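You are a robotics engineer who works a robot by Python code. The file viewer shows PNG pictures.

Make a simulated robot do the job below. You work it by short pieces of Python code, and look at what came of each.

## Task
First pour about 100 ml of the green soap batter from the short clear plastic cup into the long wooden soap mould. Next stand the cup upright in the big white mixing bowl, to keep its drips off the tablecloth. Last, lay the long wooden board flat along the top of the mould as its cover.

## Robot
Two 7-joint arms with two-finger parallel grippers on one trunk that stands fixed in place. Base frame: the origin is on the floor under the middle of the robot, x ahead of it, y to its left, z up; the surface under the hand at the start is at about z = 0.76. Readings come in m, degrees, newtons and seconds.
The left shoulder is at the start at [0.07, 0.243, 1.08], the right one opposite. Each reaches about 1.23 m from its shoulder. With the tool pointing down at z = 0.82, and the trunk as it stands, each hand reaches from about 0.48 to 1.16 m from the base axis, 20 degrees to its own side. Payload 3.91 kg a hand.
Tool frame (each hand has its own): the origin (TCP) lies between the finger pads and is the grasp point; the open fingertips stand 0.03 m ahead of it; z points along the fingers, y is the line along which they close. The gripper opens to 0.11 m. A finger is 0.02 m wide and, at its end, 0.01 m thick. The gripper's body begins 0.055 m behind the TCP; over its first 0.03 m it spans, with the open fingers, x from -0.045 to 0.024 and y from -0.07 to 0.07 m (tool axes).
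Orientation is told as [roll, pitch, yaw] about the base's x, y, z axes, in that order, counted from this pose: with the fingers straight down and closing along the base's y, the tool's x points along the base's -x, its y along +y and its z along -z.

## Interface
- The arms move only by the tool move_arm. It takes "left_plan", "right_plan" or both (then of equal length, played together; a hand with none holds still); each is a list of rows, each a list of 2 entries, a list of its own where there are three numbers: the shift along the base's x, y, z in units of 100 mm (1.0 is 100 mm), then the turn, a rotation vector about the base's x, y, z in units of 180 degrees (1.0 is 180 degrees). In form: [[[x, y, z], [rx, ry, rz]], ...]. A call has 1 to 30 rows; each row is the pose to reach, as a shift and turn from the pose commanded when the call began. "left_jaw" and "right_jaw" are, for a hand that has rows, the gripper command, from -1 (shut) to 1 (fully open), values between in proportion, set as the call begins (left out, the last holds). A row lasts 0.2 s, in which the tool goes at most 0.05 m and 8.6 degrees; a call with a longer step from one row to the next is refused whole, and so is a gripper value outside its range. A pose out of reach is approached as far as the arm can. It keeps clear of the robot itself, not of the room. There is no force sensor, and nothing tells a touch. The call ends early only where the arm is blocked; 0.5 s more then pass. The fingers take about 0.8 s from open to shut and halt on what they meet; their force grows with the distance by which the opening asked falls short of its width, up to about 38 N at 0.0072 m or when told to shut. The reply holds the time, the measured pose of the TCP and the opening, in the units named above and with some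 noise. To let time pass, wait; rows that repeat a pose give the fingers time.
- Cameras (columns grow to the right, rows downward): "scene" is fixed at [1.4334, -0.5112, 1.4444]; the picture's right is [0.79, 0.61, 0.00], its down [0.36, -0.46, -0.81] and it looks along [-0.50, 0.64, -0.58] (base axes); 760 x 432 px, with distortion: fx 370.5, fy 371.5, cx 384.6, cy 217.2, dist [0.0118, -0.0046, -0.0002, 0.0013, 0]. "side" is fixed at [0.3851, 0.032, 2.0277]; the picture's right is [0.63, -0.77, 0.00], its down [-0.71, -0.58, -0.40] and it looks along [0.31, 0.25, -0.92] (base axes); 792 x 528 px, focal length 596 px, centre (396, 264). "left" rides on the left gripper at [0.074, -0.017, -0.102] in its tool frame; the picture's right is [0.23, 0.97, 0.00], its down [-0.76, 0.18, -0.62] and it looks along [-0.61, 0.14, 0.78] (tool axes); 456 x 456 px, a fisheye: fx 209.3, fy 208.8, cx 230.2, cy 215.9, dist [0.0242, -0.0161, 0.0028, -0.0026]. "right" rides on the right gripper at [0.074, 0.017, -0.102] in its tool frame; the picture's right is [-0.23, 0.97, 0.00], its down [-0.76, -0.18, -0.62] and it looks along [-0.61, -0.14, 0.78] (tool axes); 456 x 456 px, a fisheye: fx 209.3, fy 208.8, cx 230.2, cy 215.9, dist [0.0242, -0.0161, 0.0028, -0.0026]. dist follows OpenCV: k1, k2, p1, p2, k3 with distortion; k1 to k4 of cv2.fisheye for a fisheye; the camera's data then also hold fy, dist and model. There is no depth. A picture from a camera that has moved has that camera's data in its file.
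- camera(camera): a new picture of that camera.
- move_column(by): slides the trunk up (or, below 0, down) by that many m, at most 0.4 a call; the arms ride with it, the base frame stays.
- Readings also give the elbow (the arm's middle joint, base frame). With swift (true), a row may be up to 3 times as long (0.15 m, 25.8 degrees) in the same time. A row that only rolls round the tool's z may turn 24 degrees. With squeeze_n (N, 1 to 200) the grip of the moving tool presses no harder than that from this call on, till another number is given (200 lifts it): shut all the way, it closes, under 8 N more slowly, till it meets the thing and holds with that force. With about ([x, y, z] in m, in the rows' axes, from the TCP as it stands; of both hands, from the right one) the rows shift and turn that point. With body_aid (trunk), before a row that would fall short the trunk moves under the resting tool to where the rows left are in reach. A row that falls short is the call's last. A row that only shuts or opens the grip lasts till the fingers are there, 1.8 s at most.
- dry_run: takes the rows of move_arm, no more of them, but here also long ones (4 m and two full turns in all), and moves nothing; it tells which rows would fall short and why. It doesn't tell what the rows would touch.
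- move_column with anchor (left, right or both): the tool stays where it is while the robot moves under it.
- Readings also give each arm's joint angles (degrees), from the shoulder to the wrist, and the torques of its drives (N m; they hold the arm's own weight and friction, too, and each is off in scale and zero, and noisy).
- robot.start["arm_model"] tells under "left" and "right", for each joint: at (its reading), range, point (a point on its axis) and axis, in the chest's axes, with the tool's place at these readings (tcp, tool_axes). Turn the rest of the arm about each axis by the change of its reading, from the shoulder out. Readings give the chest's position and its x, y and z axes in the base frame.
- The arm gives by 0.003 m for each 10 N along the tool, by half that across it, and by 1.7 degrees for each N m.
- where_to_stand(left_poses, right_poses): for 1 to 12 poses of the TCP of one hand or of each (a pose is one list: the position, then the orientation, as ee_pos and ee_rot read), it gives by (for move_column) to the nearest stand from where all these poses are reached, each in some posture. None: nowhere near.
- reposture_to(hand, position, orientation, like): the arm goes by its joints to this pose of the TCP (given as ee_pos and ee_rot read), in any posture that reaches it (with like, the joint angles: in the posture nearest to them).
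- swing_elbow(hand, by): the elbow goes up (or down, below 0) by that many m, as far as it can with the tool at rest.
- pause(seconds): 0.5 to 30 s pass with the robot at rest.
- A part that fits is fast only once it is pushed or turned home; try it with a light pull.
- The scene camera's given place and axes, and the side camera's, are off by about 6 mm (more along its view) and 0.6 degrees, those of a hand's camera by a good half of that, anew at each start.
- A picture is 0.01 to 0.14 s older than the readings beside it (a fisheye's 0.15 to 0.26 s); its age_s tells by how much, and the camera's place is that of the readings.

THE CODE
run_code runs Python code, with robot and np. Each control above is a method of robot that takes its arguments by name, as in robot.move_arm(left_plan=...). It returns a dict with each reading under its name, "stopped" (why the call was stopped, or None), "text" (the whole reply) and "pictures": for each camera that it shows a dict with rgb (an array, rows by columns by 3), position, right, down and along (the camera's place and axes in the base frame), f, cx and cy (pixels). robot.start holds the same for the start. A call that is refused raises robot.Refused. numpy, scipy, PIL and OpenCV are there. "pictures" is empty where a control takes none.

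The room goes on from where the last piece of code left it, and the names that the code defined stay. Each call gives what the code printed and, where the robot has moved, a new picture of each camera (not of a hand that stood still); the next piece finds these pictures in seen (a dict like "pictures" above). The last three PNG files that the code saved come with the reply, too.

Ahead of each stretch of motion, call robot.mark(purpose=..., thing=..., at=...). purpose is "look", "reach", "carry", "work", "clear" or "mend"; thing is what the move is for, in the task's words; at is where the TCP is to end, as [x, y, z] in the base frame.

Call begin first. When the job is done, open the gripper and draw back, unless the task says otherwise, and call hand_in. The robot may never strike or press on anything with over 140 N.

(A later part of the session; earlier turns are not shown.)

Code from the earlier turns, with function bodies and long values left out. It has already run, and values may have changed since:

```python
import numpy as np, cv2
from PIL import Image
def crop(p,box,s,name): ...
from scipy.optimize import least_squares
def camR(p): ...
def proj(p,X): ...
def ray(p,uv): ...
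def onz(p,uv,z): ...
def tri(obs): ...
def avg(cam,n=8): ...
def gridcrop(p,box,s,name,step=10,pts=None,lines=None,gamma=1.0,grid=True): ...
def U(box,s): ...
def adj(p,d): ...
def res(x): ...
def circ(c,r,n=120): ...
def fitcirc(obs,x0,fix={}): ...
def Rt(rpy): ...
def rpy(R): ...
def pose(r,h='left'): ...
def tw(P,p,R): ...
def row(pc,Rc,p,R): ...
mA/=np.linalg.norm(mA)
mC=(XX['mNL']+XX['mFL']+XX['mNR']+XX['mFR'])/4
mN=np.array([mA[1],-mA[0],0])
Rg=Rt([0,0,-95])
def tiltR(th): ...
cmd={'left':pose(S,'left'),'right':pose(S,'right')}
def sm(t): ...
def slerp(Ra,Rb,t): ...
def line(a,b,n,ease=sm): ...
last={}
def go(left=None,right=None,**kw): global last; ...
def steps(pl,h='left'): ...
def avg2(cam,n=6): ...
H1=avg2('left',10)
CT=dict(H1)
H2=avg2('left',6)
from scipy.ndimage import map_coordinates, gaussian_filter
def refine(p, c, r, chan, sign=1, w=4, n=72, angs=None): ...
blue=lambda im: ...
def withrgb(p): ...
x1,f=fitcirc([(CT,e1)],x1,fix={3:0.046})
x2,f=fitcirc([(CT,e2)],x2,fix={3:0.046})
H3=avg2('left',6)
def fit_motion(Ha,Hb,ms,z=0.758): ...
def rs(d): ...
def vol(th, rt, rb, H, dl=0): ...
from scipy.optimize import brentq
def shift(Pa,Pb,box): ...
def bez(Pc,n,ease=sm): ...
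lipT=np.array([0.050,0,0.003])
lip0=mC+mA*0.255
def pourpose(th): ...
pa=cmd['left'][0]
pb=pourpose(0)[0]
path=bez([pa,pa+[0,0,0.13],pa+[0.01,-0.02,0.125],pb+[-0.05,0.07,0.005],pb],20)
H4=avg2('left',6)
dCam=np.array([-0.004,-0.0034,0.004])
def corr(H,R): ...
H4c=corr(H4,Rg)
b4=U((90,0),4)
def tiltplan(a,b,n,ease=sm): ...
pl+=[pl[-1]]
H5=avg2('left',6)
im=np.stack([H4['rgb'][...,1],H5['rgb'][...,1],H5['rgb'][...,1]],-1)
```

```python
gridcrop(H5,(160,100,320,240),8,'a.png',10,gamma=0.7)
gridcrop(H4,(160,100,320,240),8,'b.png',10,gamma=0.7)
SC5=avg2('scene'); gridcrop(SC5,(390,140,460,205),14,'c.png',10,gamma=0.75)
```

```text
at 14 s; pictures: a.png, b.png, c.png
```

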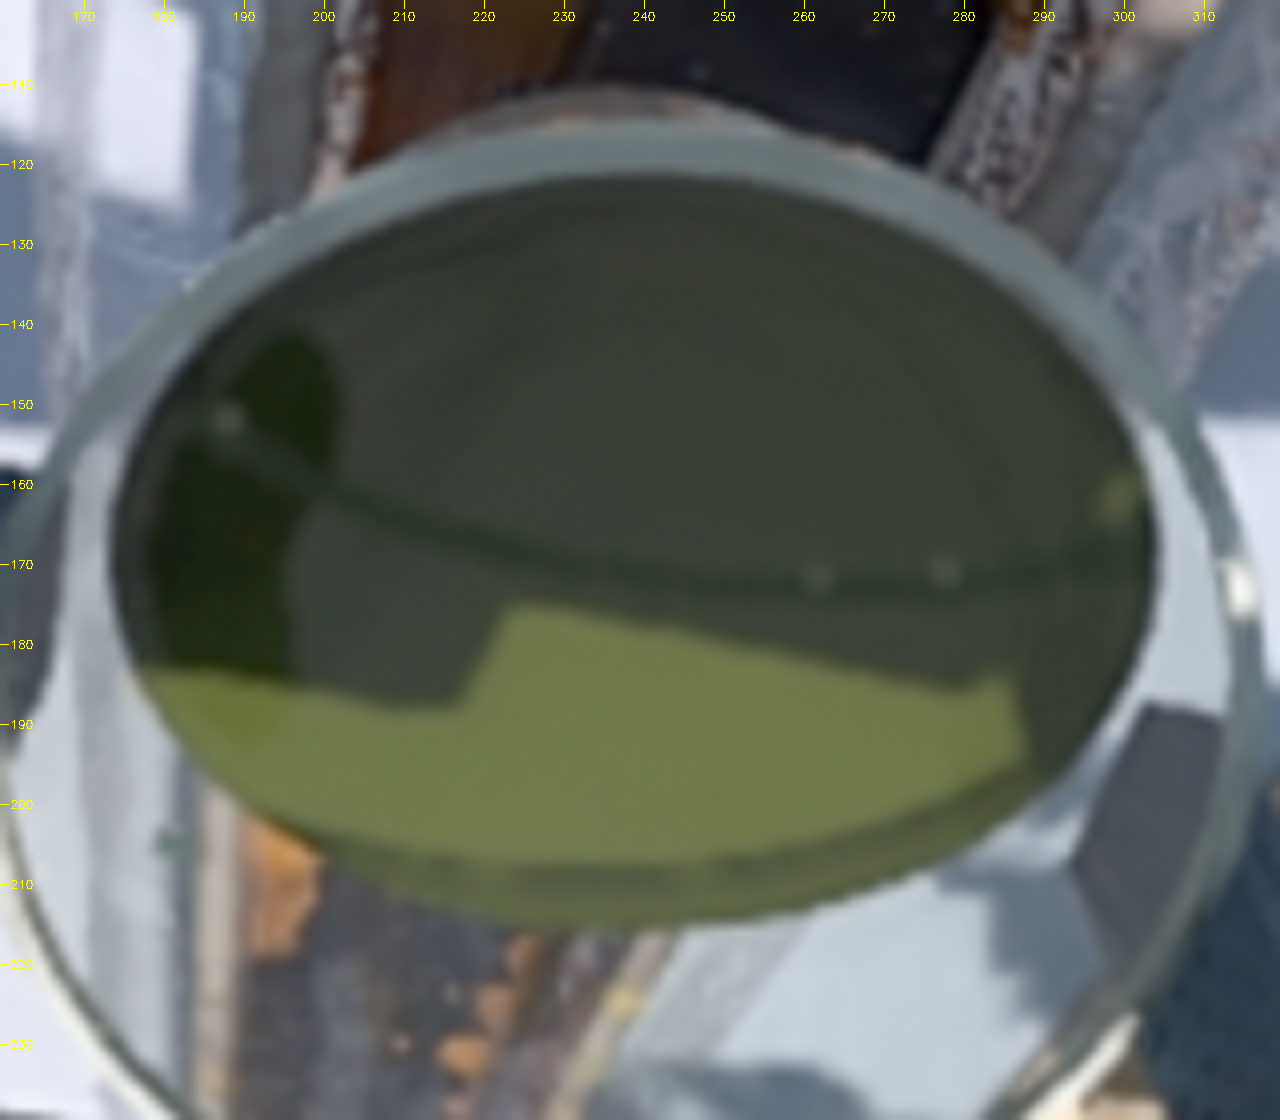

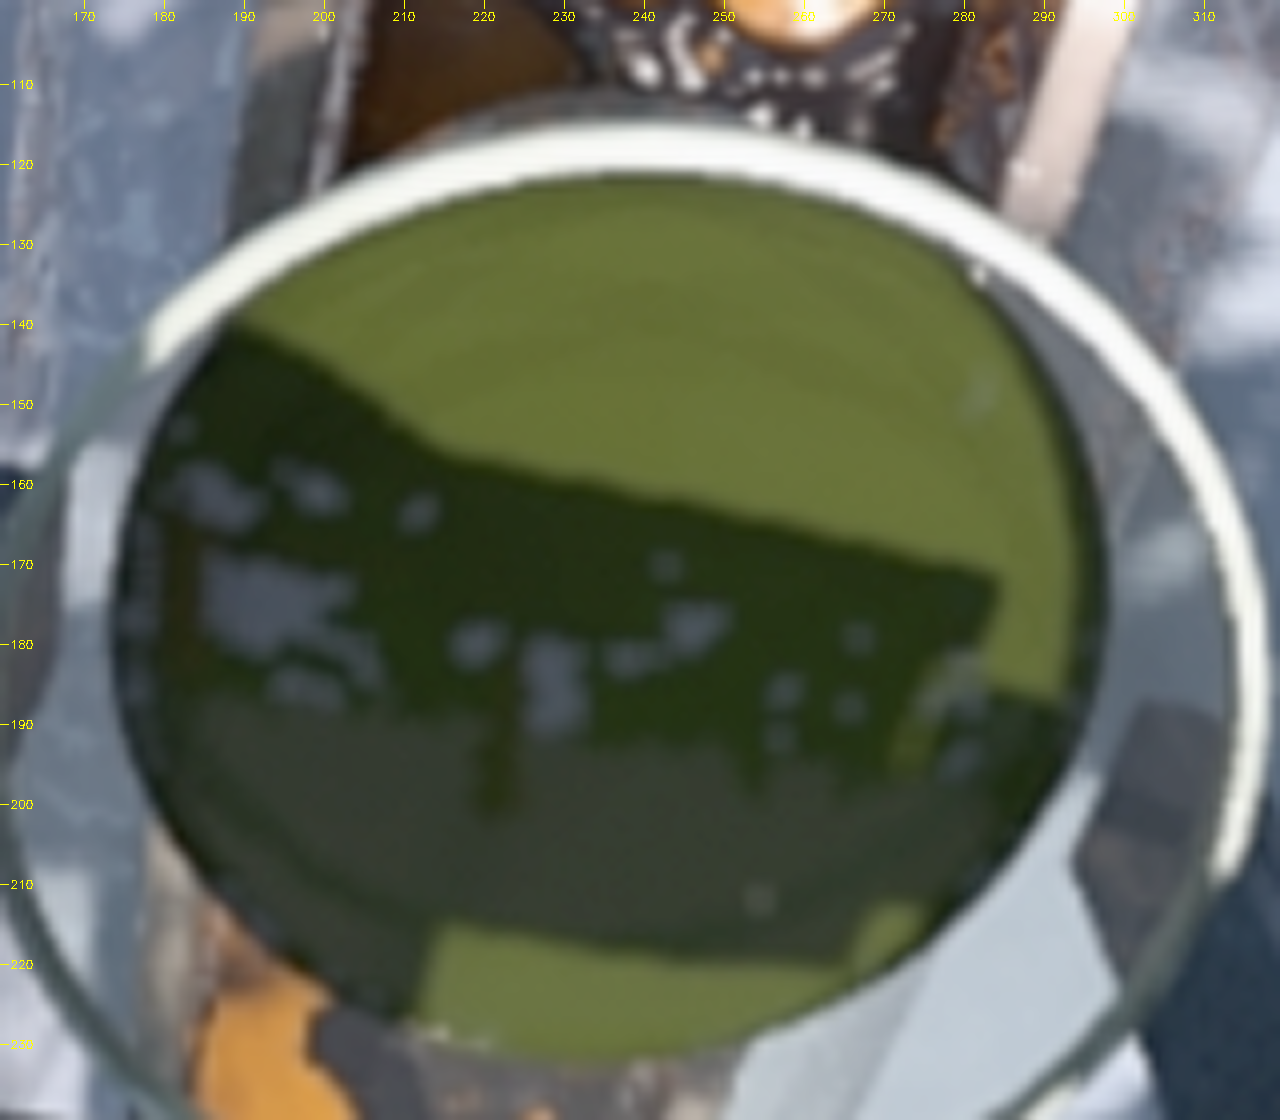

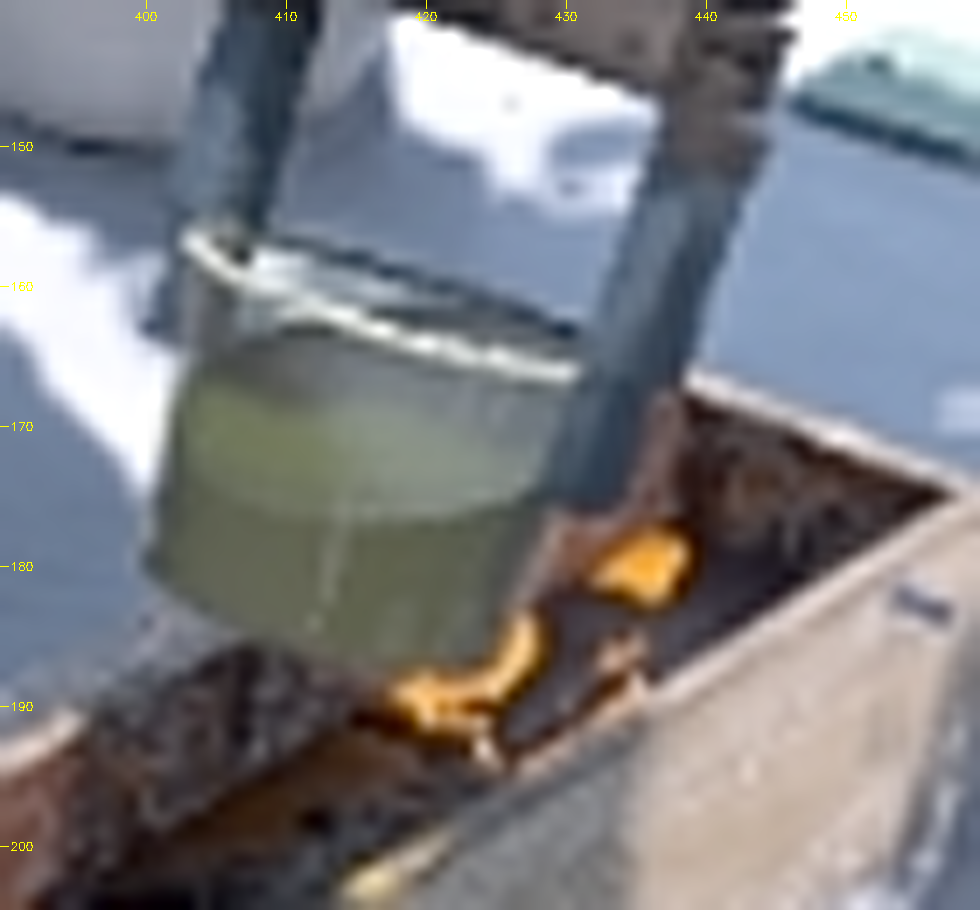

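```python
k8=U((160,100),8)
o4=[k8(*p) for p in [(108,610),(125,490),(170,390),(150,810),(215,915),(330,1005),(560,1064),(700,1052),(830,1005),(950,920),(1050,810),(1100,690),(1111,590),(1090,470),(1040,355),(990,290)]]
o5=[k8(*p) for p in [(107,550),(125,440),(180,350),(140,680),(200,775),(290,845),(400,895),(620,932),(800,910),(930,865),(1050,780),(1130,670),(1162,550),(1145,440),(1080,340)]]
i5=[k8(*p) for p in [(330,830),(450,855),(600,863),(750,848),(900,812),(1020,755)]]
# cup model in the nominal tool frame: z grows downward
M=dict(cx=0.0043,cy=0.0040,z0=0.001,rt=0.0495,sl=0.145,H=0.070,e=0.04)
def wallpt(M,a,z):
    r=M['rt']-M['sl']*(z-M['z0']); e=M['e']*np.clip(1-(z-M['z0'])/M['H']*0.6,0,1)
    return np.stack([M['cx']+r*(1+e)*np.cos(a),M['cy']+r*(1-e)*np.sin(a),z],-1)
def outline(M,zc,th,ph=0,n=360):
    a=np.linspace(0,2*np.pi,n); z=np.full(n,zc)
    for i in range(25):
        P=wallpt(M,a,z); z=np.clip(zc-(P[:,0]-M['cx'])*np.tan(np.radians(th))-(P[:,1]-M['cy'])*np.tan(np.radians(ph)),-1,M['z0']+M['H']+0.03)
    return wallpt(M,a,z)
def dist(uvs,Lp):
    out=[]
    for uv in uvs:
        i=np.argmin(np.linalg.norm(Lp[:-1]-uv,axis=1)); t=Lp[i+1]-Lp[i]; t/=np.linalg.norm(t); out.append((uv-Lp[i])@np.array([-t[1],t[0]]))
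    return np.array(out)
def Vof(M,zc,th):
    zs=M['z0']+(np.arange(600)+.5)/600*M['H']; r=M['rt']-M['sl']*(zs-M['z0']); e=M['e']*np.clip(1-(zs-M['z0'])/M['H']*0.6,0,1)
    x=(zc-zs)/np.tan(np.radians(max(th,1e-5))); u=np.clip(x/(r*(1+e)),-1,1)
    return (r*r*(1-e*e)*(np.arccos(u)-u*np.sqrt(1-u*u))).sum()*M['H']/600*1e6
def rs(x):
    m=dict(M,cx=x[0],cy=x[1],e=x[2]); return dist(o4,proj(CT,outline(m,x[3],0)))
s=least_squares(rs,[0.0043,0.004,0.04,0.0245],x_scale=0.01); print(s.x.round(4),s.fun.round(1))
M.update(cx=s.x[0],cy=s.x[1],e=s.x[2]); zc0=s.x[3]; V0=Vof(M,zc0,0); print('V0',V0)
for nm,o in (('outer',o5),('inner',i5+o5[:3]+o5[-3:])):
    s=least_squares(lambda x:dist(o,proj(CT,outline(M,x[0],x[1],x[2]))),[0.025,24,0],x_scale=[0.01,10,10]); print(nm,s.x.round(4),s.fun.round(1),Vof(M,s.x[0],s.x[1]))
    s=least_squares(lambda x:dist(o,proj(CT,outline(M,x[0],23.9))),[0.025],x_scale=[0.01]); print(nm,s.x.round(4),s.fun.round(1),Vof(M,s.x[0],23.9))
zc=brentq(lambda z:Vof(M,z,23.9)-V0,0,0.05); print('pred',zc,'lip z',outline(M,zc,23.9)[0])
gridcrop(H5,(150,100,325,260),7,'a.png',10,gamma=0.7,lines=[proj(CT,outline(M,zc,23.9)),proj(CT,outline(M,M['z0'],0)),proj(CT,outline(M,M['z0']+M['H'],0))])
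```

```text
[0.0036 0.0033 0.0405 0.026 ] [ 0.4  0.   0.1  0.1 -0.7 -0.6  0.2  0.3  0.5  0.8 -0.4 -0.6 -0.4  0.3
  0.1 -0. ]
V0 257.26978017256823
outer [ 0.026  23.8273 -0.6142] [ 0.4 -0.1  0.2  0.7 -0.3 -0.4 -0.3 -0.2  0.3  0.2  0.4  0.2 -0.4 -0.7
  0.2] 261.6208342374587
outer [0.0261] [ 0.1 -0.2  0.1  0.3 -0.7 -0.7 -0.5 -0.2  0.4  0.4  0.7  0.5 -0.2 -0.6
  0.2] 261.0573717366744
inner [ 2.91000e-02  3.09674e+01 -4.55440e+00] [-1.9 -0.5  0.7  1.3  0.7 -0.3  0.8  0.8  0.8 -1.3 -0.2  1. ] 245.38249019555454
inner [0.0325] [-1.4  1.3  3.5  4.3  2.8  0.2 -3.2 -2.4 -1.  -4.6 -3.8 -1.8] 219.44984391263804
pred 0.026699141807545672 lip z [0.05462563 0.00326644 0.00410715]
at 14 s; pictures: a.png
```

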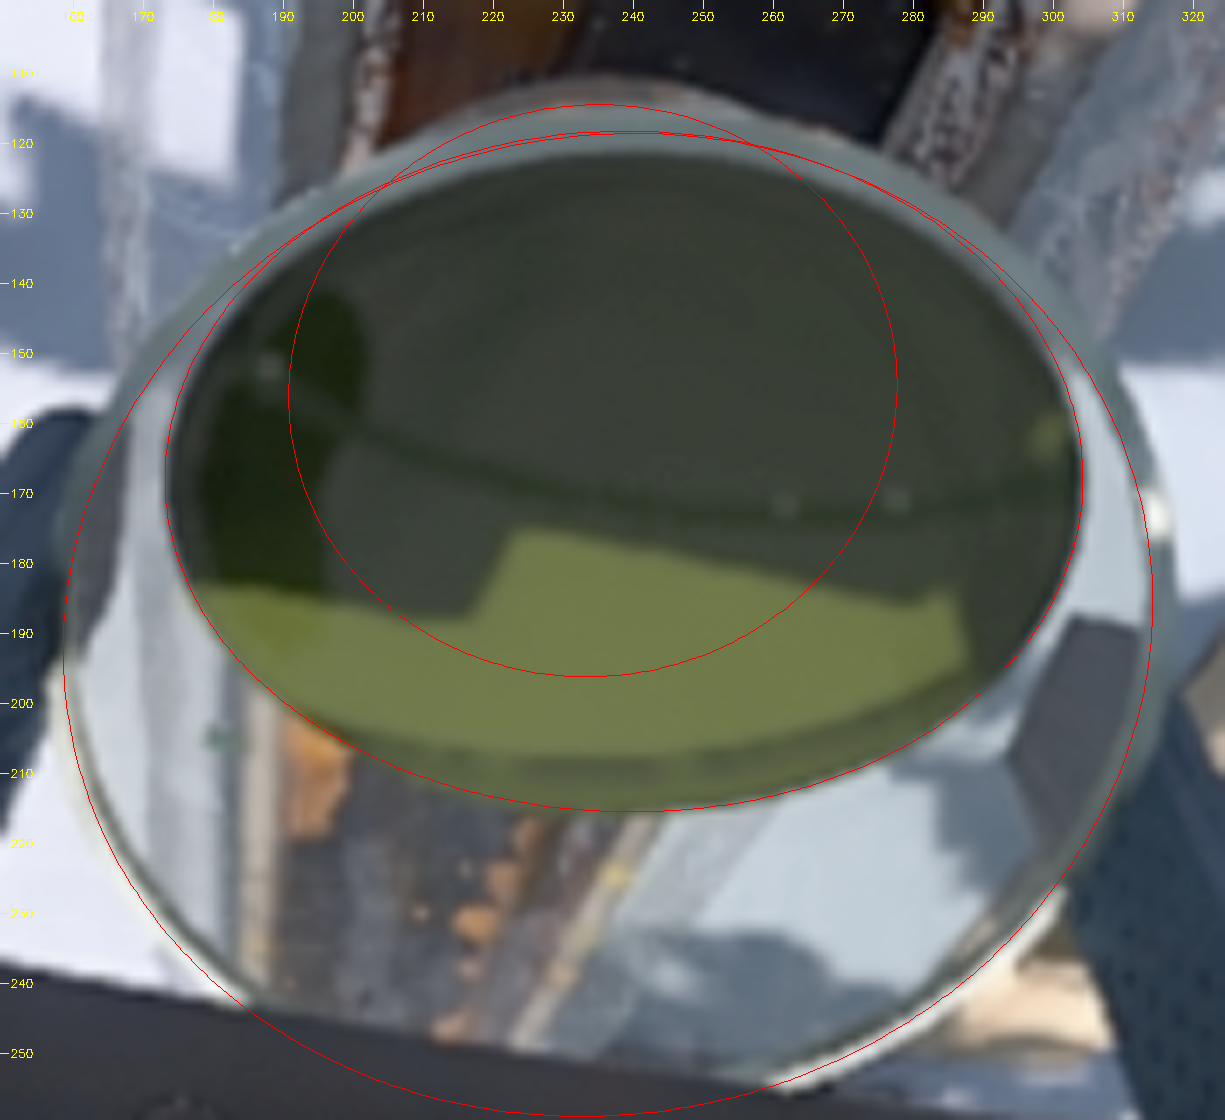

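```python
def rs(x):
    m=dict(M,cx=x[0],cy=x[1],e=x[2],sl=x[5]); m['rt']=0.0459+x[5]*(x[3]-m['z0'])
    return np.r_[dist(o4,proj(CT,outline(m,x[3],0))),dist(o5,proj(CT,outline(m,x[4],23.9,x[6]))),(Vof(m,x[3],0)-Vof(m,x[4],23.9))*2,(x[5]-0.125)/0.03,x[6]/0.5]
s=least_squares(rs,[0.0036,0.0033,0.04,0.026,0.026,0.13,0],x_scale=[.01,.01,.1,.01,.01,.1,5]); print(s.x.round(4),s.fun.round(1))
x=s.x; M.update(cx=x[0],cy=x[1],e=x[2],sl=x[5]); M['rt']=0.0459+x[5]*(x[3]-M['z0']); zc0=x[3]; V0=Vof(M,zc0,0); print(M,V0)
def cap(th): return Vof(M,M['z0']+M['rt']*(1+M['e'])*np.tan(np.radians(th)),th)
print([(t,round(V0-cap(t))) for t in range(24,46,2)])
pl=tiltplan(24,37,14); pl+=[pl[-1]]*3
r=go(left=pl)
H6=avg2('left',4); SC6=avg2('scene',3)
gridcrop(H6,(130,0,350,260),5,'a.png',10,gamma=0.7)
gridcrop(SC6,(390,140,470,215),12,'c.png',10,gamma=0.75)
```

```text
[ 0.0032  0.0034  0.0355  0.0267  0.0273  0.1425 -0.1412] [ 0.2 -0.1 -0.1 -0.1 -1.  -1.  -0.1  0.1  0.4  0.8 -0.3 -0.6 -0.4  0.1
 -0.3 -0.5 -0.2 -0.6 -0.3 -0.1 -1.2 -1.2 -1.1 -0.7 -0.1 -0.1  0.2  0.
 -0.8 -1.3 -0.7 -0.4  0.6 -0.3]
{'cx': np.float64(0.0032281601115560733), 'cy': np.float64(0.0034467649615526432), 'z0': 0.001, 'rt': np.float64(0.049564859832756214), 'sl': np.float64(0.14246307371058778), 'H': 0.07, 'e': np.float64(0.03547043173940501)} 254.88629693421203
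[(24, -24), (26, -10), (28, 4), (30, 18), (32, 33), (34, 48), (36, 63), (38, 78), (40, 94), (42, 109), (44, 123)]
t 17.7 stopped None
left [0.8996, 0.3431, 0.9518] [0.0, -36.8, -95.0] 0.0968 cmd [0.901  0.3453 0.9501] [  0.1 -37.  -95. ] q [80.1, 50.5, -71.8, 78.3, 115.4, -84.6, -68.1] elbow [0.4381, 0.6388, 1.0455]
at 18 s; pictures: scene, left, side, a.png, c.png
```

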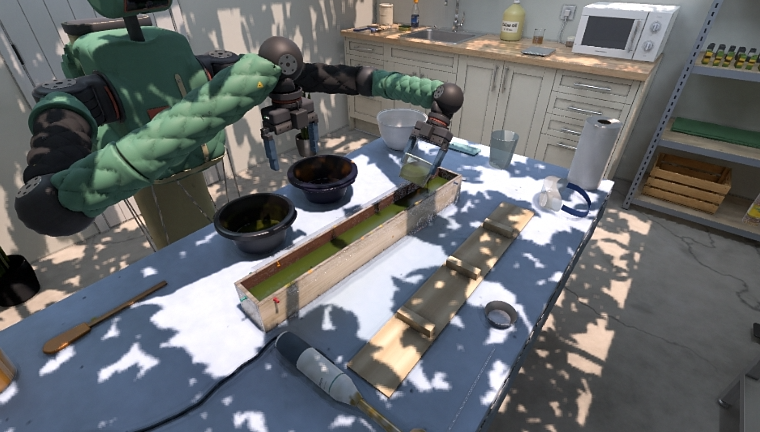

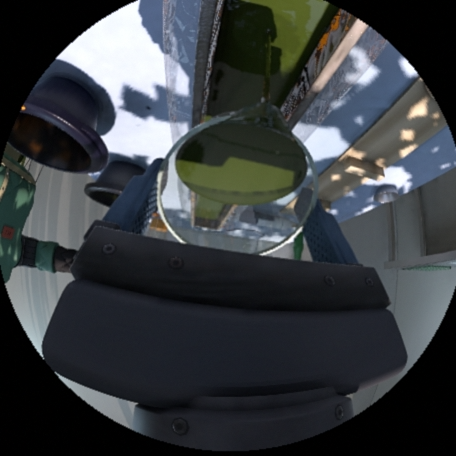

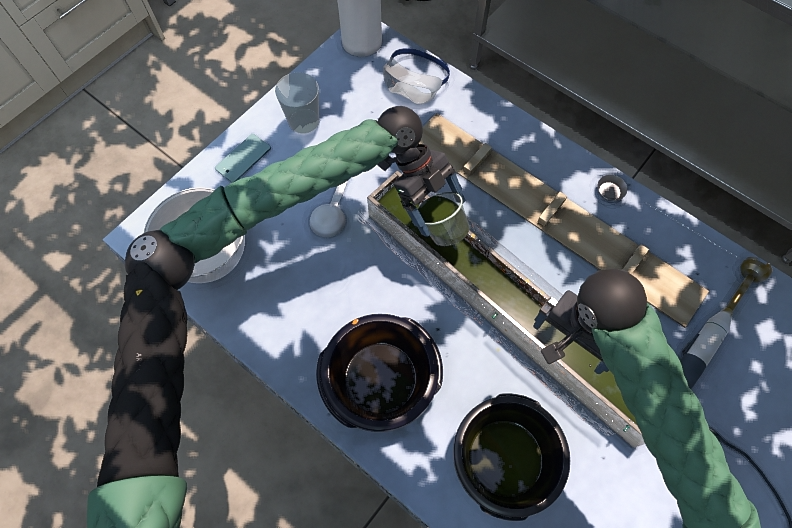

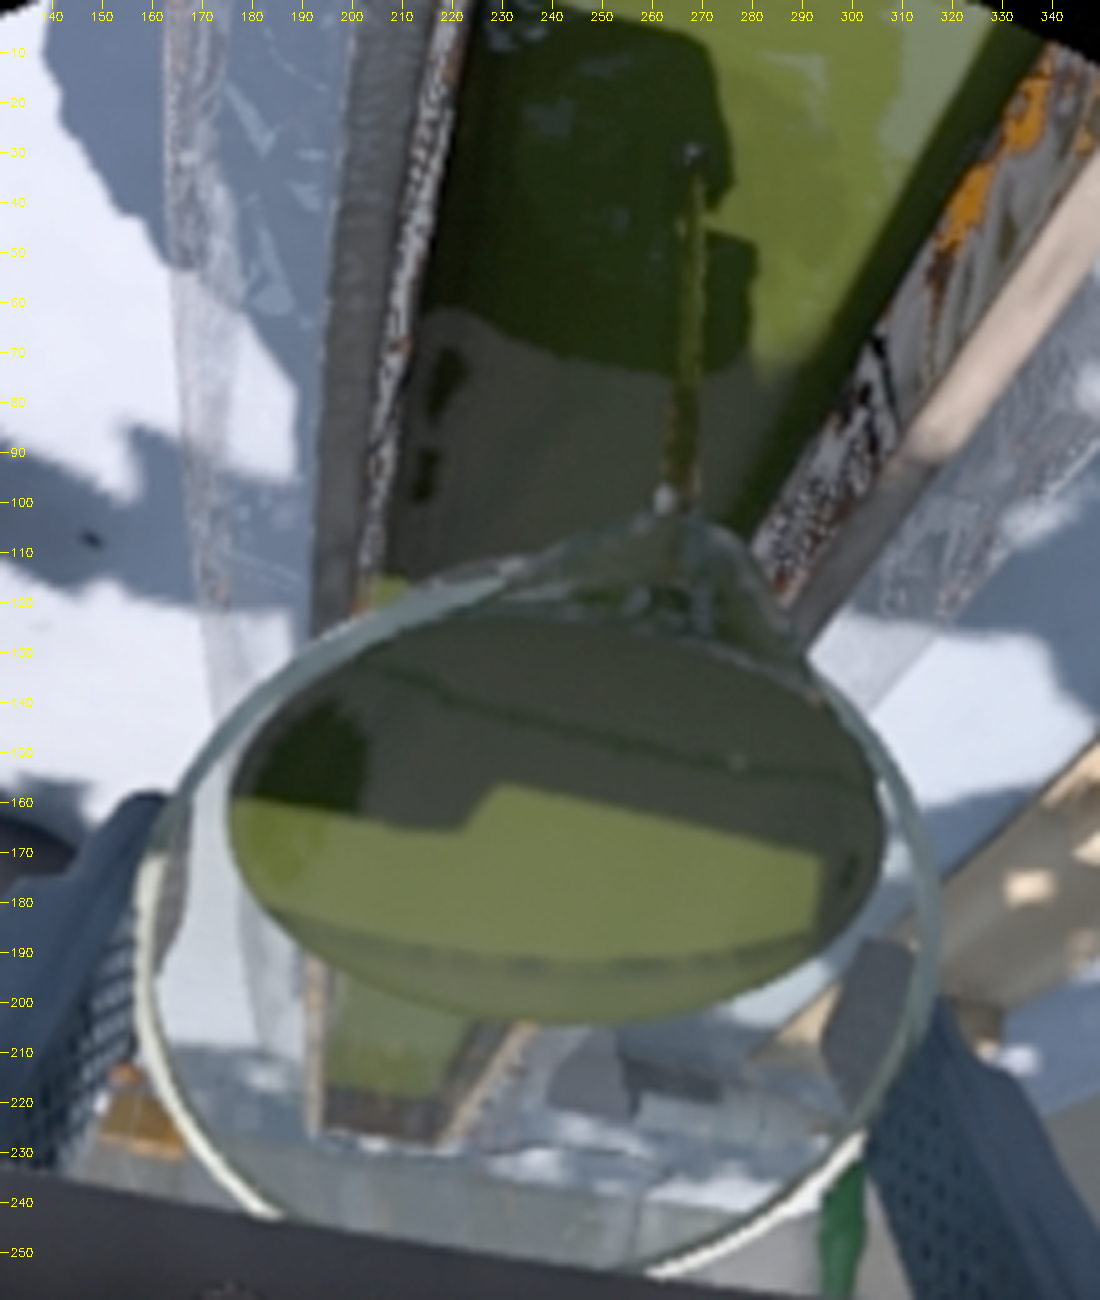

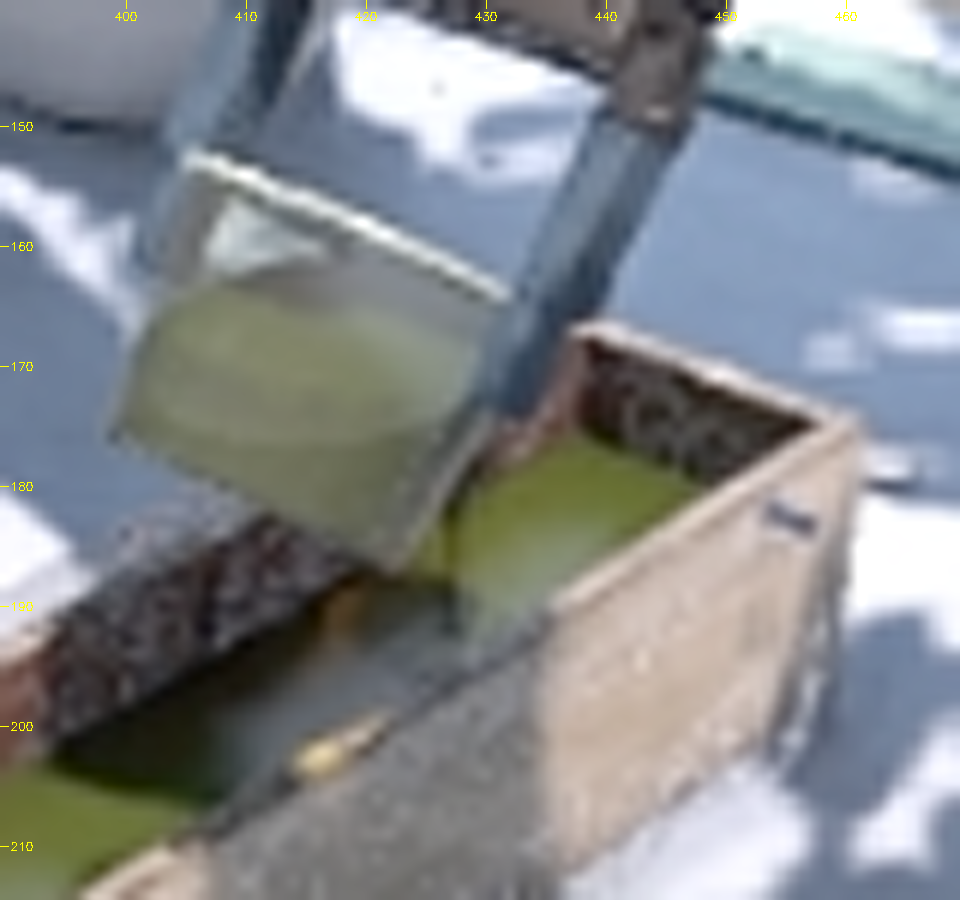

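```python
k5=U((130,0),5)
o6=[k5(*p) for p in [(226,810),(245,750),(300,680),(245,885),(330,965),(430,1005),(580,1025),(700,1010),(790,970),(860,905),(888,835),(870,760)]]
def gauge(H,th,zc_guess,pts=None):
    if pts is None:
        im=gaussian_filter(H['rgb'][...,2].astype(float),0.6); pts=[]
        Lp=proj(CT,outline(M,zc_guess,th))
        for i in list(range(70,291,6)):
            q=Lp[i]; t=Lp[i+1]-Lp[i-1]; t/=np.linalg.norm(t); nn=np.array([t[1],-t[0]]); nn*=np.sign(nn@(q-Lp.mean(0)))
            s=np.arange(-4,4.01,0.1); v=map_coordinates(im,[q[1]+s*nn[1],q[0]+s*nn[0]],order=3,prefilter=False); g=np.gradient(v); j=g.argmax()
            if 0<j<len(s)-1 and g[j]>1.0: pts.append(q+s[j]*nn)
    s=least_squares(lambda x:dist(pts,proj(CT,outline(M,x[0],th,x[1]))),[zc_guess,0],x_scale=[0.01,5],loss='soft_l1',f_scale=0.5)
    s2_=least_squares(lambda x:dist(pts,proj(CT,outline(M,x[0],x[1],x[2]))),[zc_guess,th,0],x_scale=[0.01,10,10],loss='soft_l1',f_scale=0.5)
    V=Vof(M,s.x[0],th)
    print('n',len(pts),'zc',s.x.round(4),'rms',s.fun.std().round(2),'V',round(V,1),'out',round(V0-V,1),'lip z',outline(M,s.x[0],th)[0,2].round(4),'| free',s2_.x.round(4),round(V0-Vof(M,s2_.x[0],s2_.x[1]),1))
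    return s.x[0]
gauge(H4,0.0,zc0); gauge(H5,23.9,0.027)
z6=gauge(H6,36.8,0.037,o6); z6=gauge(H6,36.8,z6)
gridcrop(H6,(150,90,325,260),7,'a.png',10,gamma=0.7,lines=[proj(CT,outline(M,z6,36.8)),proj(CT,outline(M,M['z0'],0)),proj(CT,outline(M,M['z0']+M['H'],0))])
```

```text
n 31 zc [0.0268 0.2115] rms 0.61 V 254.1 out 0.8 lip z 0.0268 | free [0.0267 0.104  0.1989] 0.4
n 30 zc [ 0.0265 -0.2991] rms 0.22 V 260.5 out -5.6 lip z 0.004 | free [ 0.0267 23.4942 -0.245 ] -4.3
n 12 zc [ 0.0317 -0.9106] rms 0.66 V 233.8 out 21.1 lip z -0.0077 | free [ 3.19000e-02  3.54446e+01 -2.32500e-01] 22.8
n 25 zc [ 0.0311 -0.5232] rms 0.52 V 237.1 out 17.7 lip z -0.0083 | free [ 3.16000e-02  3.52386e+01 -2.10500e-01] 21.1
at 18 s; pictures: a.png
```

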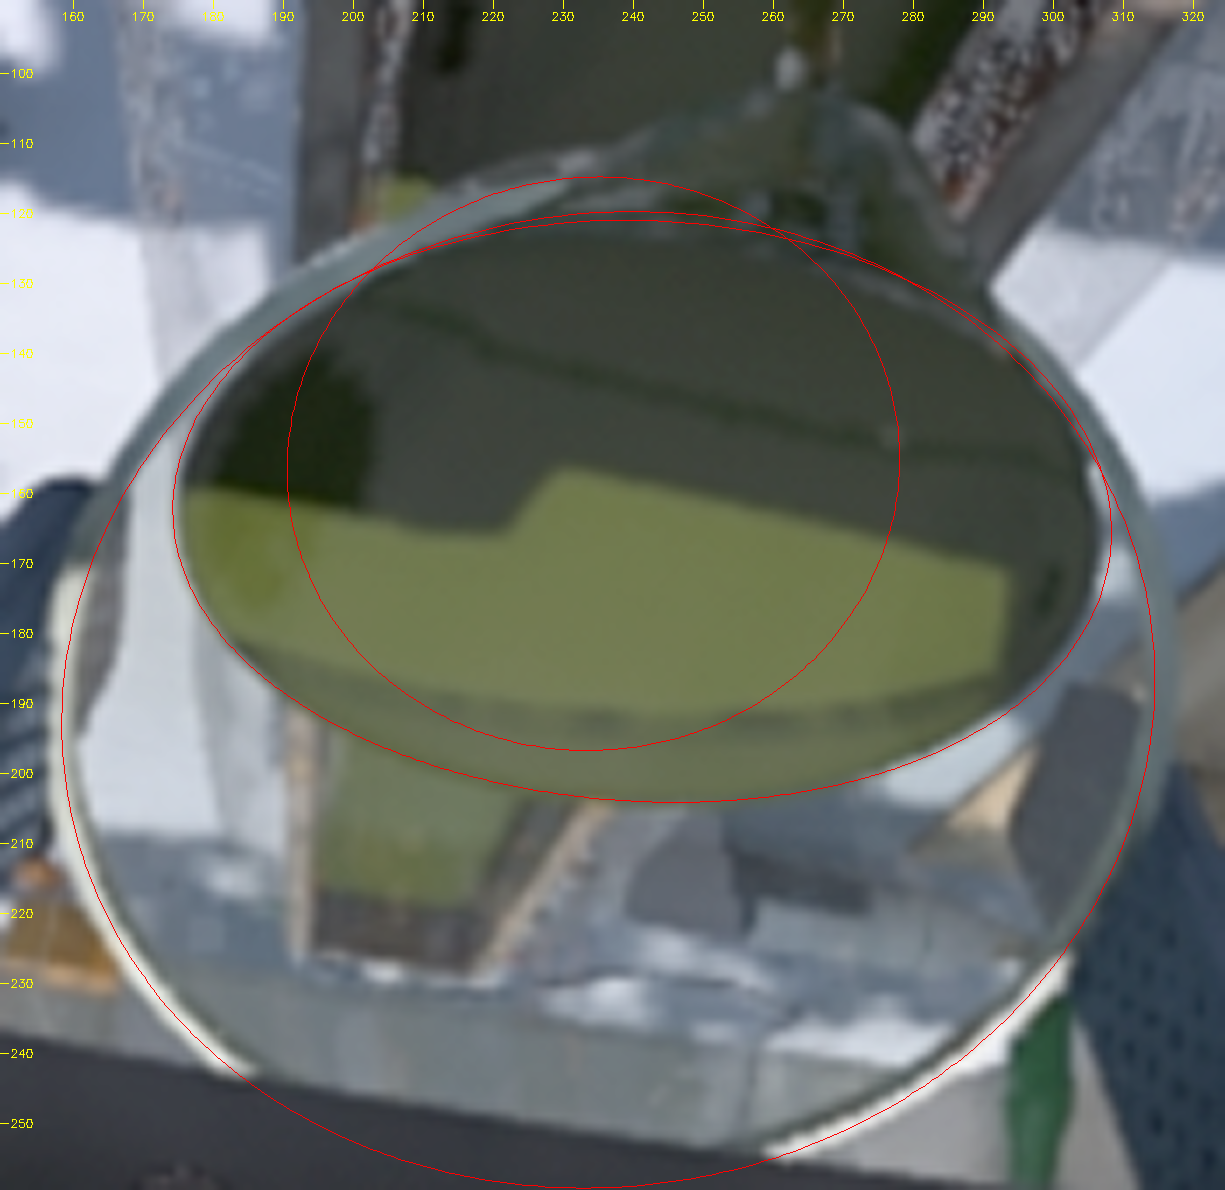

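```python
Ht=robot.camera(camera='left'); print(Ht.get('time_s'),Ht['text'][-200:])
H7=Ht['pictures']['left']
pl=tiltplan(37,42,6); pl+=[pl[-1]]*2
r=go(left=pl)
Ht=robot.camera(camera='left'); H8=Ht['pictures']['left']
z7=gauge(H7,36.8,0.033); z7=gauge(H7,36.8,z7)
th8=-r['left_ee_rot'][1]
z8=gauge(H8,th8,0.037); z8=gauge(H8,th8,z8)
gridcrop(H8,(130,0,350,260),5,'a.png',10,gamma=0.7,lines=[proj(CT,outline(M,z8,th8))])
```

```text
None taken
t 19.4 stopped None
left [0.9005, 0.3474, 0.9525] [-0.2, -42.0, -94.9] 0.0968 cmd [0.9013 0.3482 0.9507] [  0.1 -42.  -95. ] q [78.3, 50.7, -69.7, 77.0, 119.2, -84.1, -69.9] elbow [0.4327, 0.6387, 1.0347]
n 25 zc [ 0.0311 -0.481 ] rms 0.52 V 237.1 out 17.8 lip z -0.0083 | free [ 3.16000e-02  3.52559e+01 -1.79300e-01] 21.0
n 25 zc [ 0.0311 -0.4776] rms 0.52 V 237.2 out 17.7 lip z -0.0083 | free [ 3.16000e-02  3.52357e+01 -1.66300e-01] 21.1
n 29 zc [ 0.0372 -0.6909] rms 0.72 V 203.3 out 51.6 lip z -0.0106 | free [ 3.77000e-02  4.02457e+01 -2.55300e-01] 55.5
n 29 zc [ 0.0372 -0.6755] rms 0.72 V 203.3 out 51.6 lip z -0.0106 | free [ 3.770e-02  4.025e+01 -2.420e-01] 55.5
at 20 s; pictures: scene, left, side, a.png
```

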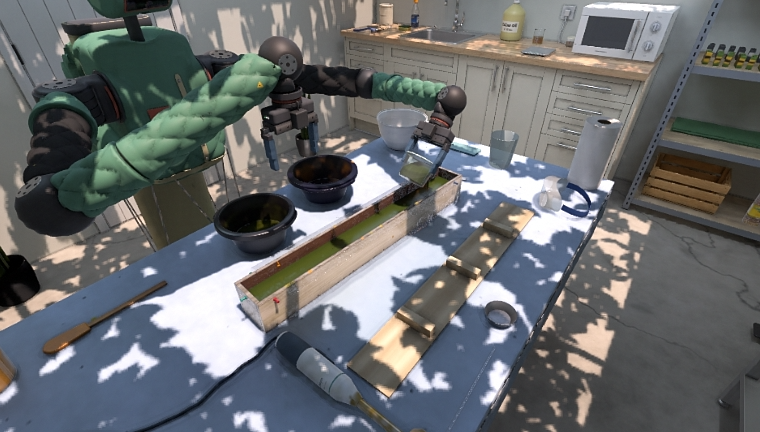

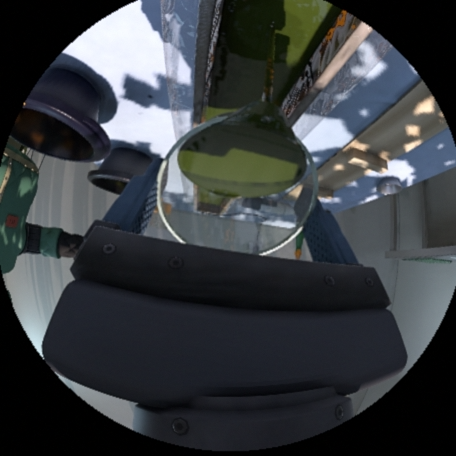

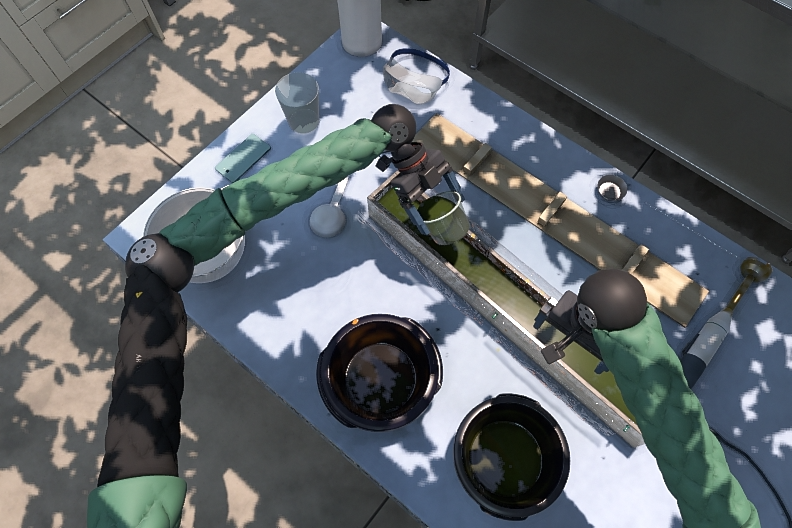

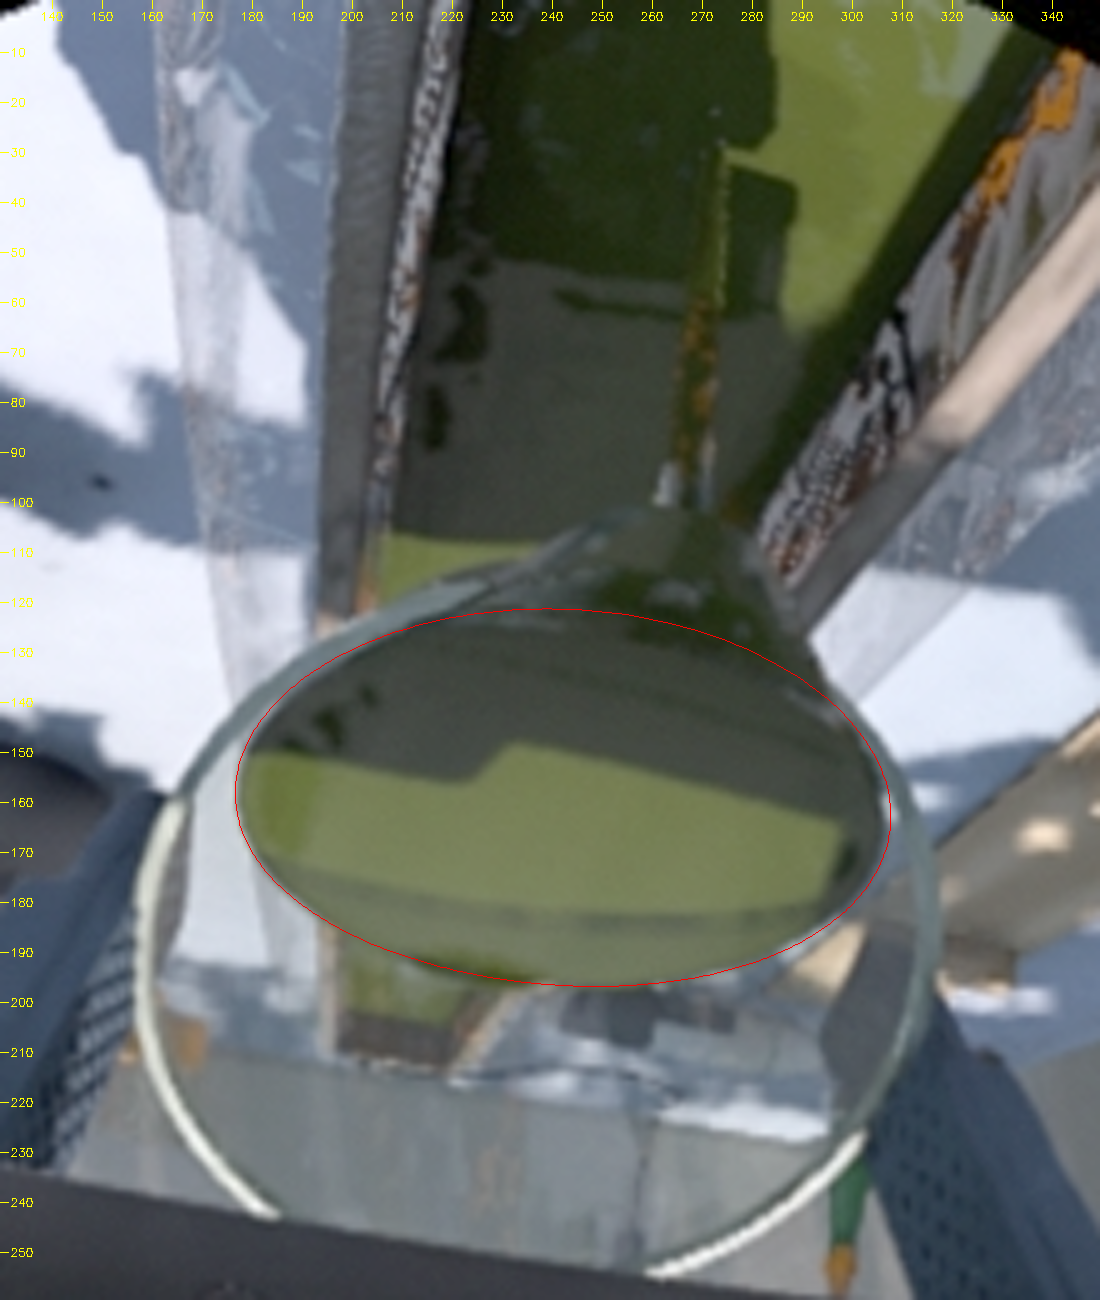

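```python
def edges(H,Lp,idx,w=4,thr=1.5,chan=blue):
    im=gaussian_filter(chan(H['rgb'].astype(float)),0.5); pts=[]
    for i in idx:
        q=Lp[i]; t=Lp[i+1]-Lp[i-1]; t/=np.linalg.norm(t); nn=np.array([t[1],-t[0]]); nn*=np.sign(nn@(q-Lp.mean(0)))
        s=np.arange(-w,w+.01,0.1); v=map_coordinates(im,[q[1]+s*nn[1],q[0]+s*nn[0]],order=3); g=np.gradient(v); j=g.argmax()
        if 0<j<len(s)-1 and g[j]>thr: pts.append(q+s[j]*nn)
    return np.array(pts)
E={}
E[3]=edges(H3,proj(CT,outline(M,zc0,0)),range(35,290,4),3,1.0)
E[4]=edges(H4,proj(CT,outline(M,zc0,0)),range(35,290,4),3,1.0)
E[5]=edges(H5,proj(CT,outline(M,0.0265,23.9)),range(50,290,4),3,1.0)
E[6]=edges(H6,proj(CT,outline(M,0.0316,35.3)),range(66,285,4),3,1.5)
E[8]=edges(H8,proj(CT,outline(M,0.0377,40.25)),range(66,285,4),3,1.5)
ims=[]
for k,H in ((4,H4),(5,H5),(6,H6),(8,H8)):
    gridcrop(H,(160,105,320,240),4,'t.png',20,gamma=0.7,pts=E[k]); ims.append(np.array(Image.open('t.png')))
Image.fromarray(np.vstack([np.hstack(ims[:2]),np.hstack(ims[2:])])).save('a.png')
import os; os.remove('t.png')
```

```text
at 20 s; pictures: a.png
```

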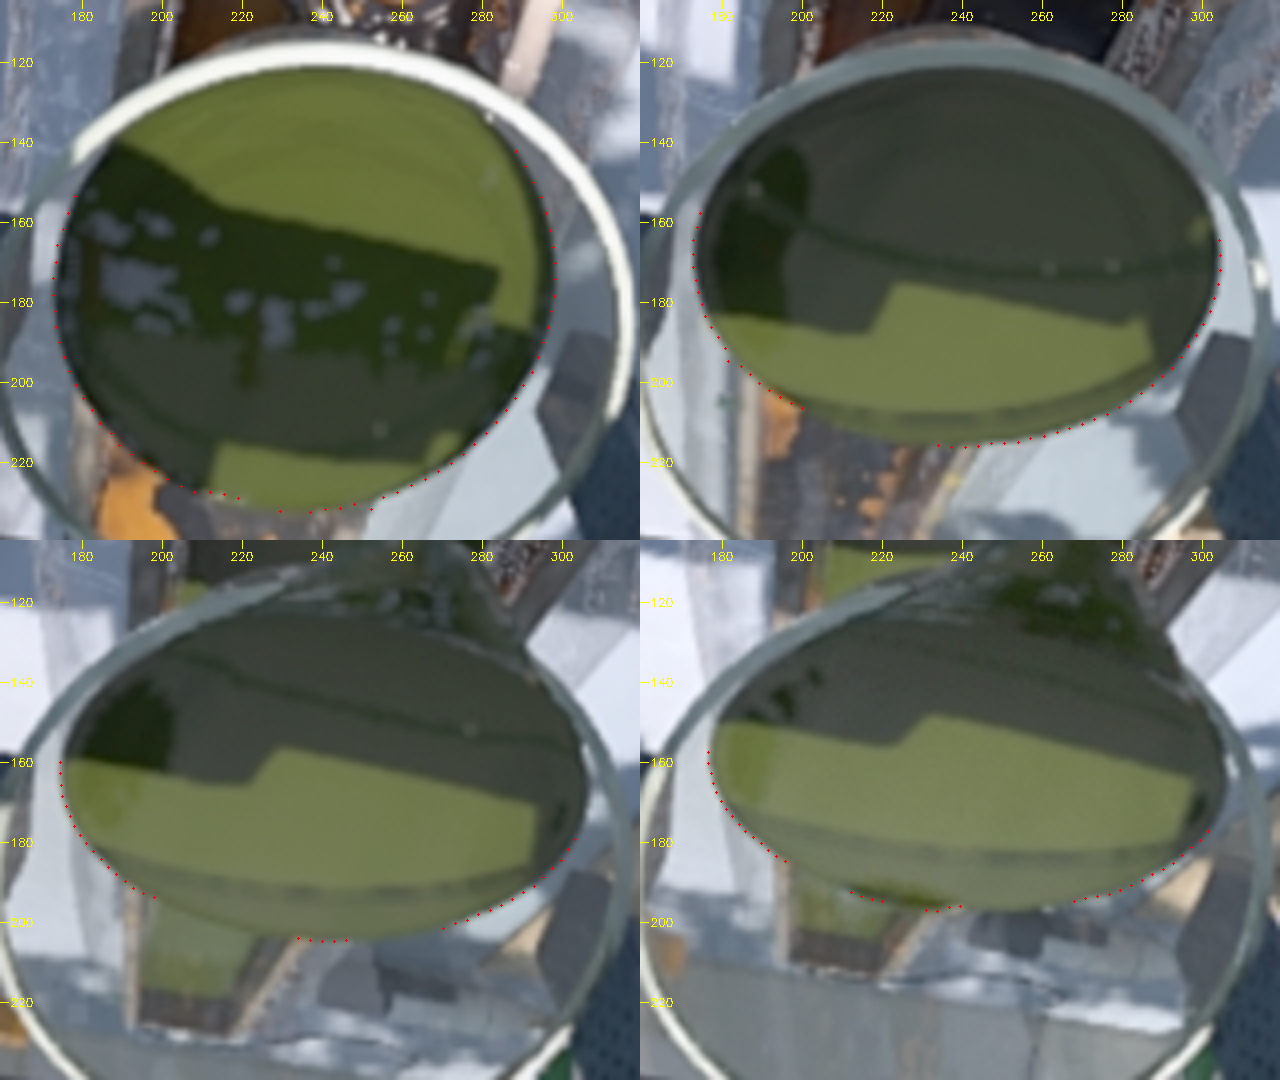

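```python
E[8]=np.array([p for p in E[8] if not (205<p[0]<245)])
E[1]=edges(H1,proj(CT,circ(x1,0.046,360)),range(35,300,4),2,1.0)
E[2]=edges(H2,proj(CT,circ(x2,0.046,360)),range(35,290,4),2,1.0)
def outl2(m,zc,th,ph,mode,n=240):
    a=np.linspace(0,2*np.pi,n); z=np.full(n,zc); t=np.tan(np.radians(th)); tp=np.tan(np.radians(ph))
    for i in range(14):
        r=m['rl']-m['sl']*(z-m['zl']); wv=1-m['pw']*(z-m['zl'])/0.07
        X=r*(1+m['ex']*wv)*np.cos(a); Y=r*(1-m['ey']*wv)*np.sin(a)
        z=zc-(X if mode==0 else r*np.cos(a))*t-Y*tp
    return np.c_[m['cx']+X+m['ax']*(z-m['zl']),m['cy']+Y+m['ay']*(z-m['zl']),z]
def V2(m,zc,th,mode,zb=0.072):
    zs=-0.02+(np.arange(900)+.5)/900*(zb+0.02); r=m['rl']-m['sl']*(zs-m['zl']); wv=1-m['pw']*(zs-m['zl'])/0.07
    a=r*(1+m['ex']*wv) if mode==0 else r; b=r*(1-m['ey']*wv) if mode==0 else r
    u=np.clip((zc-zs)/np.tan(np.radians(max(th,1e-5)))/a,-1,1)
    return (a*b*(np.arccos(u)-u*np.sqrt(1-u*u))).sum()*(zb+0.02)/900*1e6
TH={3:0,4:0.2,5:23.9,6:36.8,8:42.0}
def joint(mode,conserve=True,E=E,TH=TH):
    ks=list(TH)
    def unpack(x):
        return dict(cx=x[0],cy=x[1],sl=x[2],ex=x[3],ey=x[4],pw=x[5],ax=x[6],ay=x[7],rl=0.046,zl=0.0255),x[8],x[9],dict(zip(ks,x[10:]))
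    def rs(x):
        m,dth,ph,z=unpack(x); r=[]
        for k in ks: r+=list(dist(E[k],proj(CT,outl2(m,z[k],TH[k]+dth,ph,mode)))/0.3)
        r+=[(m['sl']-0.135)/0.03,(m['pw']-0.5)/0.7,m['ax']/0.01,m['ay']/0.01,dth/0.4,ph/0.4,(z[4]-0.0248)/0.0007,(m['cx']-0.004)/0.002,(z[3]-z[4])/0.0003]
        if conserve: r.append((V2(m,z[4],0,mode)-V2(m,z[5],TH[5],mode))/0.5)
        return np.array(r)
    x0=[0.0035,0.0035,0.135,0.03,0.04,0.5,0,0,0,0]+[0.0255 if k<6 else 0.0316 if k==6 else 0.038 for k in ks]
    s=least_squares(rs,x0,x_scale=[.01,.01,.1,.1,.1,1,.1,.1,5,5]+[.01]*len(ks),loss='soft_l1',f_scale=1.0)
    m,dth,ph,z=unpack(s.x); Vs={k:V2(m,z[k],TH[k],mode) for k in ks}
    print('mode',mode,conserve,'cost',round(s.cost,1),{k:round(float(v),4) for k,v in m.items()},round(dth,2),round(ph,2)); print('   V4',round(Vs[4],1),{k:round(float(Vs[4]-Vs[k]),1) for k in ks},{k:round(float(v),4) for k,v in z.items()})
    return m,dth,ph,z,Vs
FIT={}
for mode in (0,1):
    for c in (True,False): FIT[mode,c]=joint(mode,c)
```

```text
mode 0 True cost 75.6 {'cx': 0.0032, 'cy': 0.0039, 'sl': 0.118, 'ex': 0.0335, 'ey': 0.0148, 'pw': 0.4906, 'ax': -0.0178, 'ay': -0.0111, 'rl': 0.046, 'zl': 0.0255} -0.55 -0.36
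   V4 263.9 {3: -1.0, 4: 0.0, 5: -2.6, 6: 21.3, 8: 58.0} {3: 0.0274, 4: 0.0276, 5: 0.0278, 6: 0.0325, 8: 0.0389}
mode 0 False cost 68.2 {'cx': 0.0048, 'cy': 0.0035, 'sl': 0.1306, 'ex': 0.0012, 'ey': 0.0423, 'pw': 0.3313, 'ax': -0.0121, 'ay': -0.0114, 'rl': 0.046, 'zl': 0.0255} -0.86 -0.48
   V4 264.4 {3: -1.1, 4: 0.0, 5: -3.4, 6: 18.8, 8: 52.7} {3: 0.0246, 4: 0.0248, 5: 0.0249, 6: 0.0294, 8: 0.0356}
mode 1 True cost 72.8 {'cx': 0.0035, 'cy': 0.0037, 'sl': 0.1281, 'ex': 0.0279, 'ey': 0.0229, 'pw': 0.4862, 'ax': -0.0112, 'ay': -0.0157, 'rl': 0.046, 'zl': 0.0255} -0.2 -0.24
   V4 262.4 {3: -1.0, 4: 0.0, 5: -1.7, 6: 21.5, 8: 57.0} {3: 0.0266, 4: 0.0268, 5: 0.0271, 6: 0.0317, 8: 0.038}
mode 1 False cost 68.1 {'cx': 0.0046, 'cy': 0.0034, 'sl': 0.1293, 'ex': 0.0046, 'ey': 0.0412, 'pw': 0.307, 'ax': -0.0124, 'ay': -0.0122, 'rl': 0.046, 'zl': 0.0255} -0.65 -0.4
   V4 274.1 {3: -1.3, 4: 0.0, 5: -3.2, 6: 20.0, 8: 55.5} {3: 0.0248, 4: 0.025, 5: 0.0251, 6: 0.0296, 8: 0.0359}
at 20 s; pictures: none, as the robot has not moved
```

```python
pl=tiltplan(42,43,4); pl+=[pl[-1]]*2
r=go(left=pl)
H9=avg2('left',5); th9=-r['left_ee_rot'][1]
z9=gauge(H9,th9,0.041); z9=gauge(H9,th9,z9)
SC9=avg2('scene',4); SD9=avg2('side',4); RT9=avg2('right',4)
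gridcrop(H9,(150,90,325,260),7,'a.png',10,gamma=0.7,lines=[proj(CT,outline(M,z9,th9)),proj(CT,outline(M,M['z0']+M['H'],0))])
gridcrop(H9,(150,90,325,260),7,'b.png',10,gamma=0.7)
gridcrop(RT9,(360,90,456,200),9,'c.png',10,gamma=0.75)
```

```text
t 20.8 stopped None
left [0.8998, 0.3458, 0.9532] [0.2, -43.0, -95.1] 0.0968 cmd [0.9013 0.3488 0.9513] [  0.1 -43.  -95. ] q [77.8, 50.8, -69.2, 76.9, 119.9, -83.8, -70.3] elbow [0.4345, 0.643, 1.033]
n 26 zc [ 0.0407 -0.8252] rms 0.88 V 184.0 out 70.9 lip z -0.0085 | free [ 4.09000e-02  4.18676e+01 -6.05800e-01] 73.4
n 28 zc [ 0.0407 -0.9226] rms 1.06 V 184.2 out 70.7 lip z -0.0085 | free [ 4.0900e-02  4.1791e+01 -6.9180e-01] 73.4
at 21 s; pictures: scene, side, a.png, b.png, c.png
```

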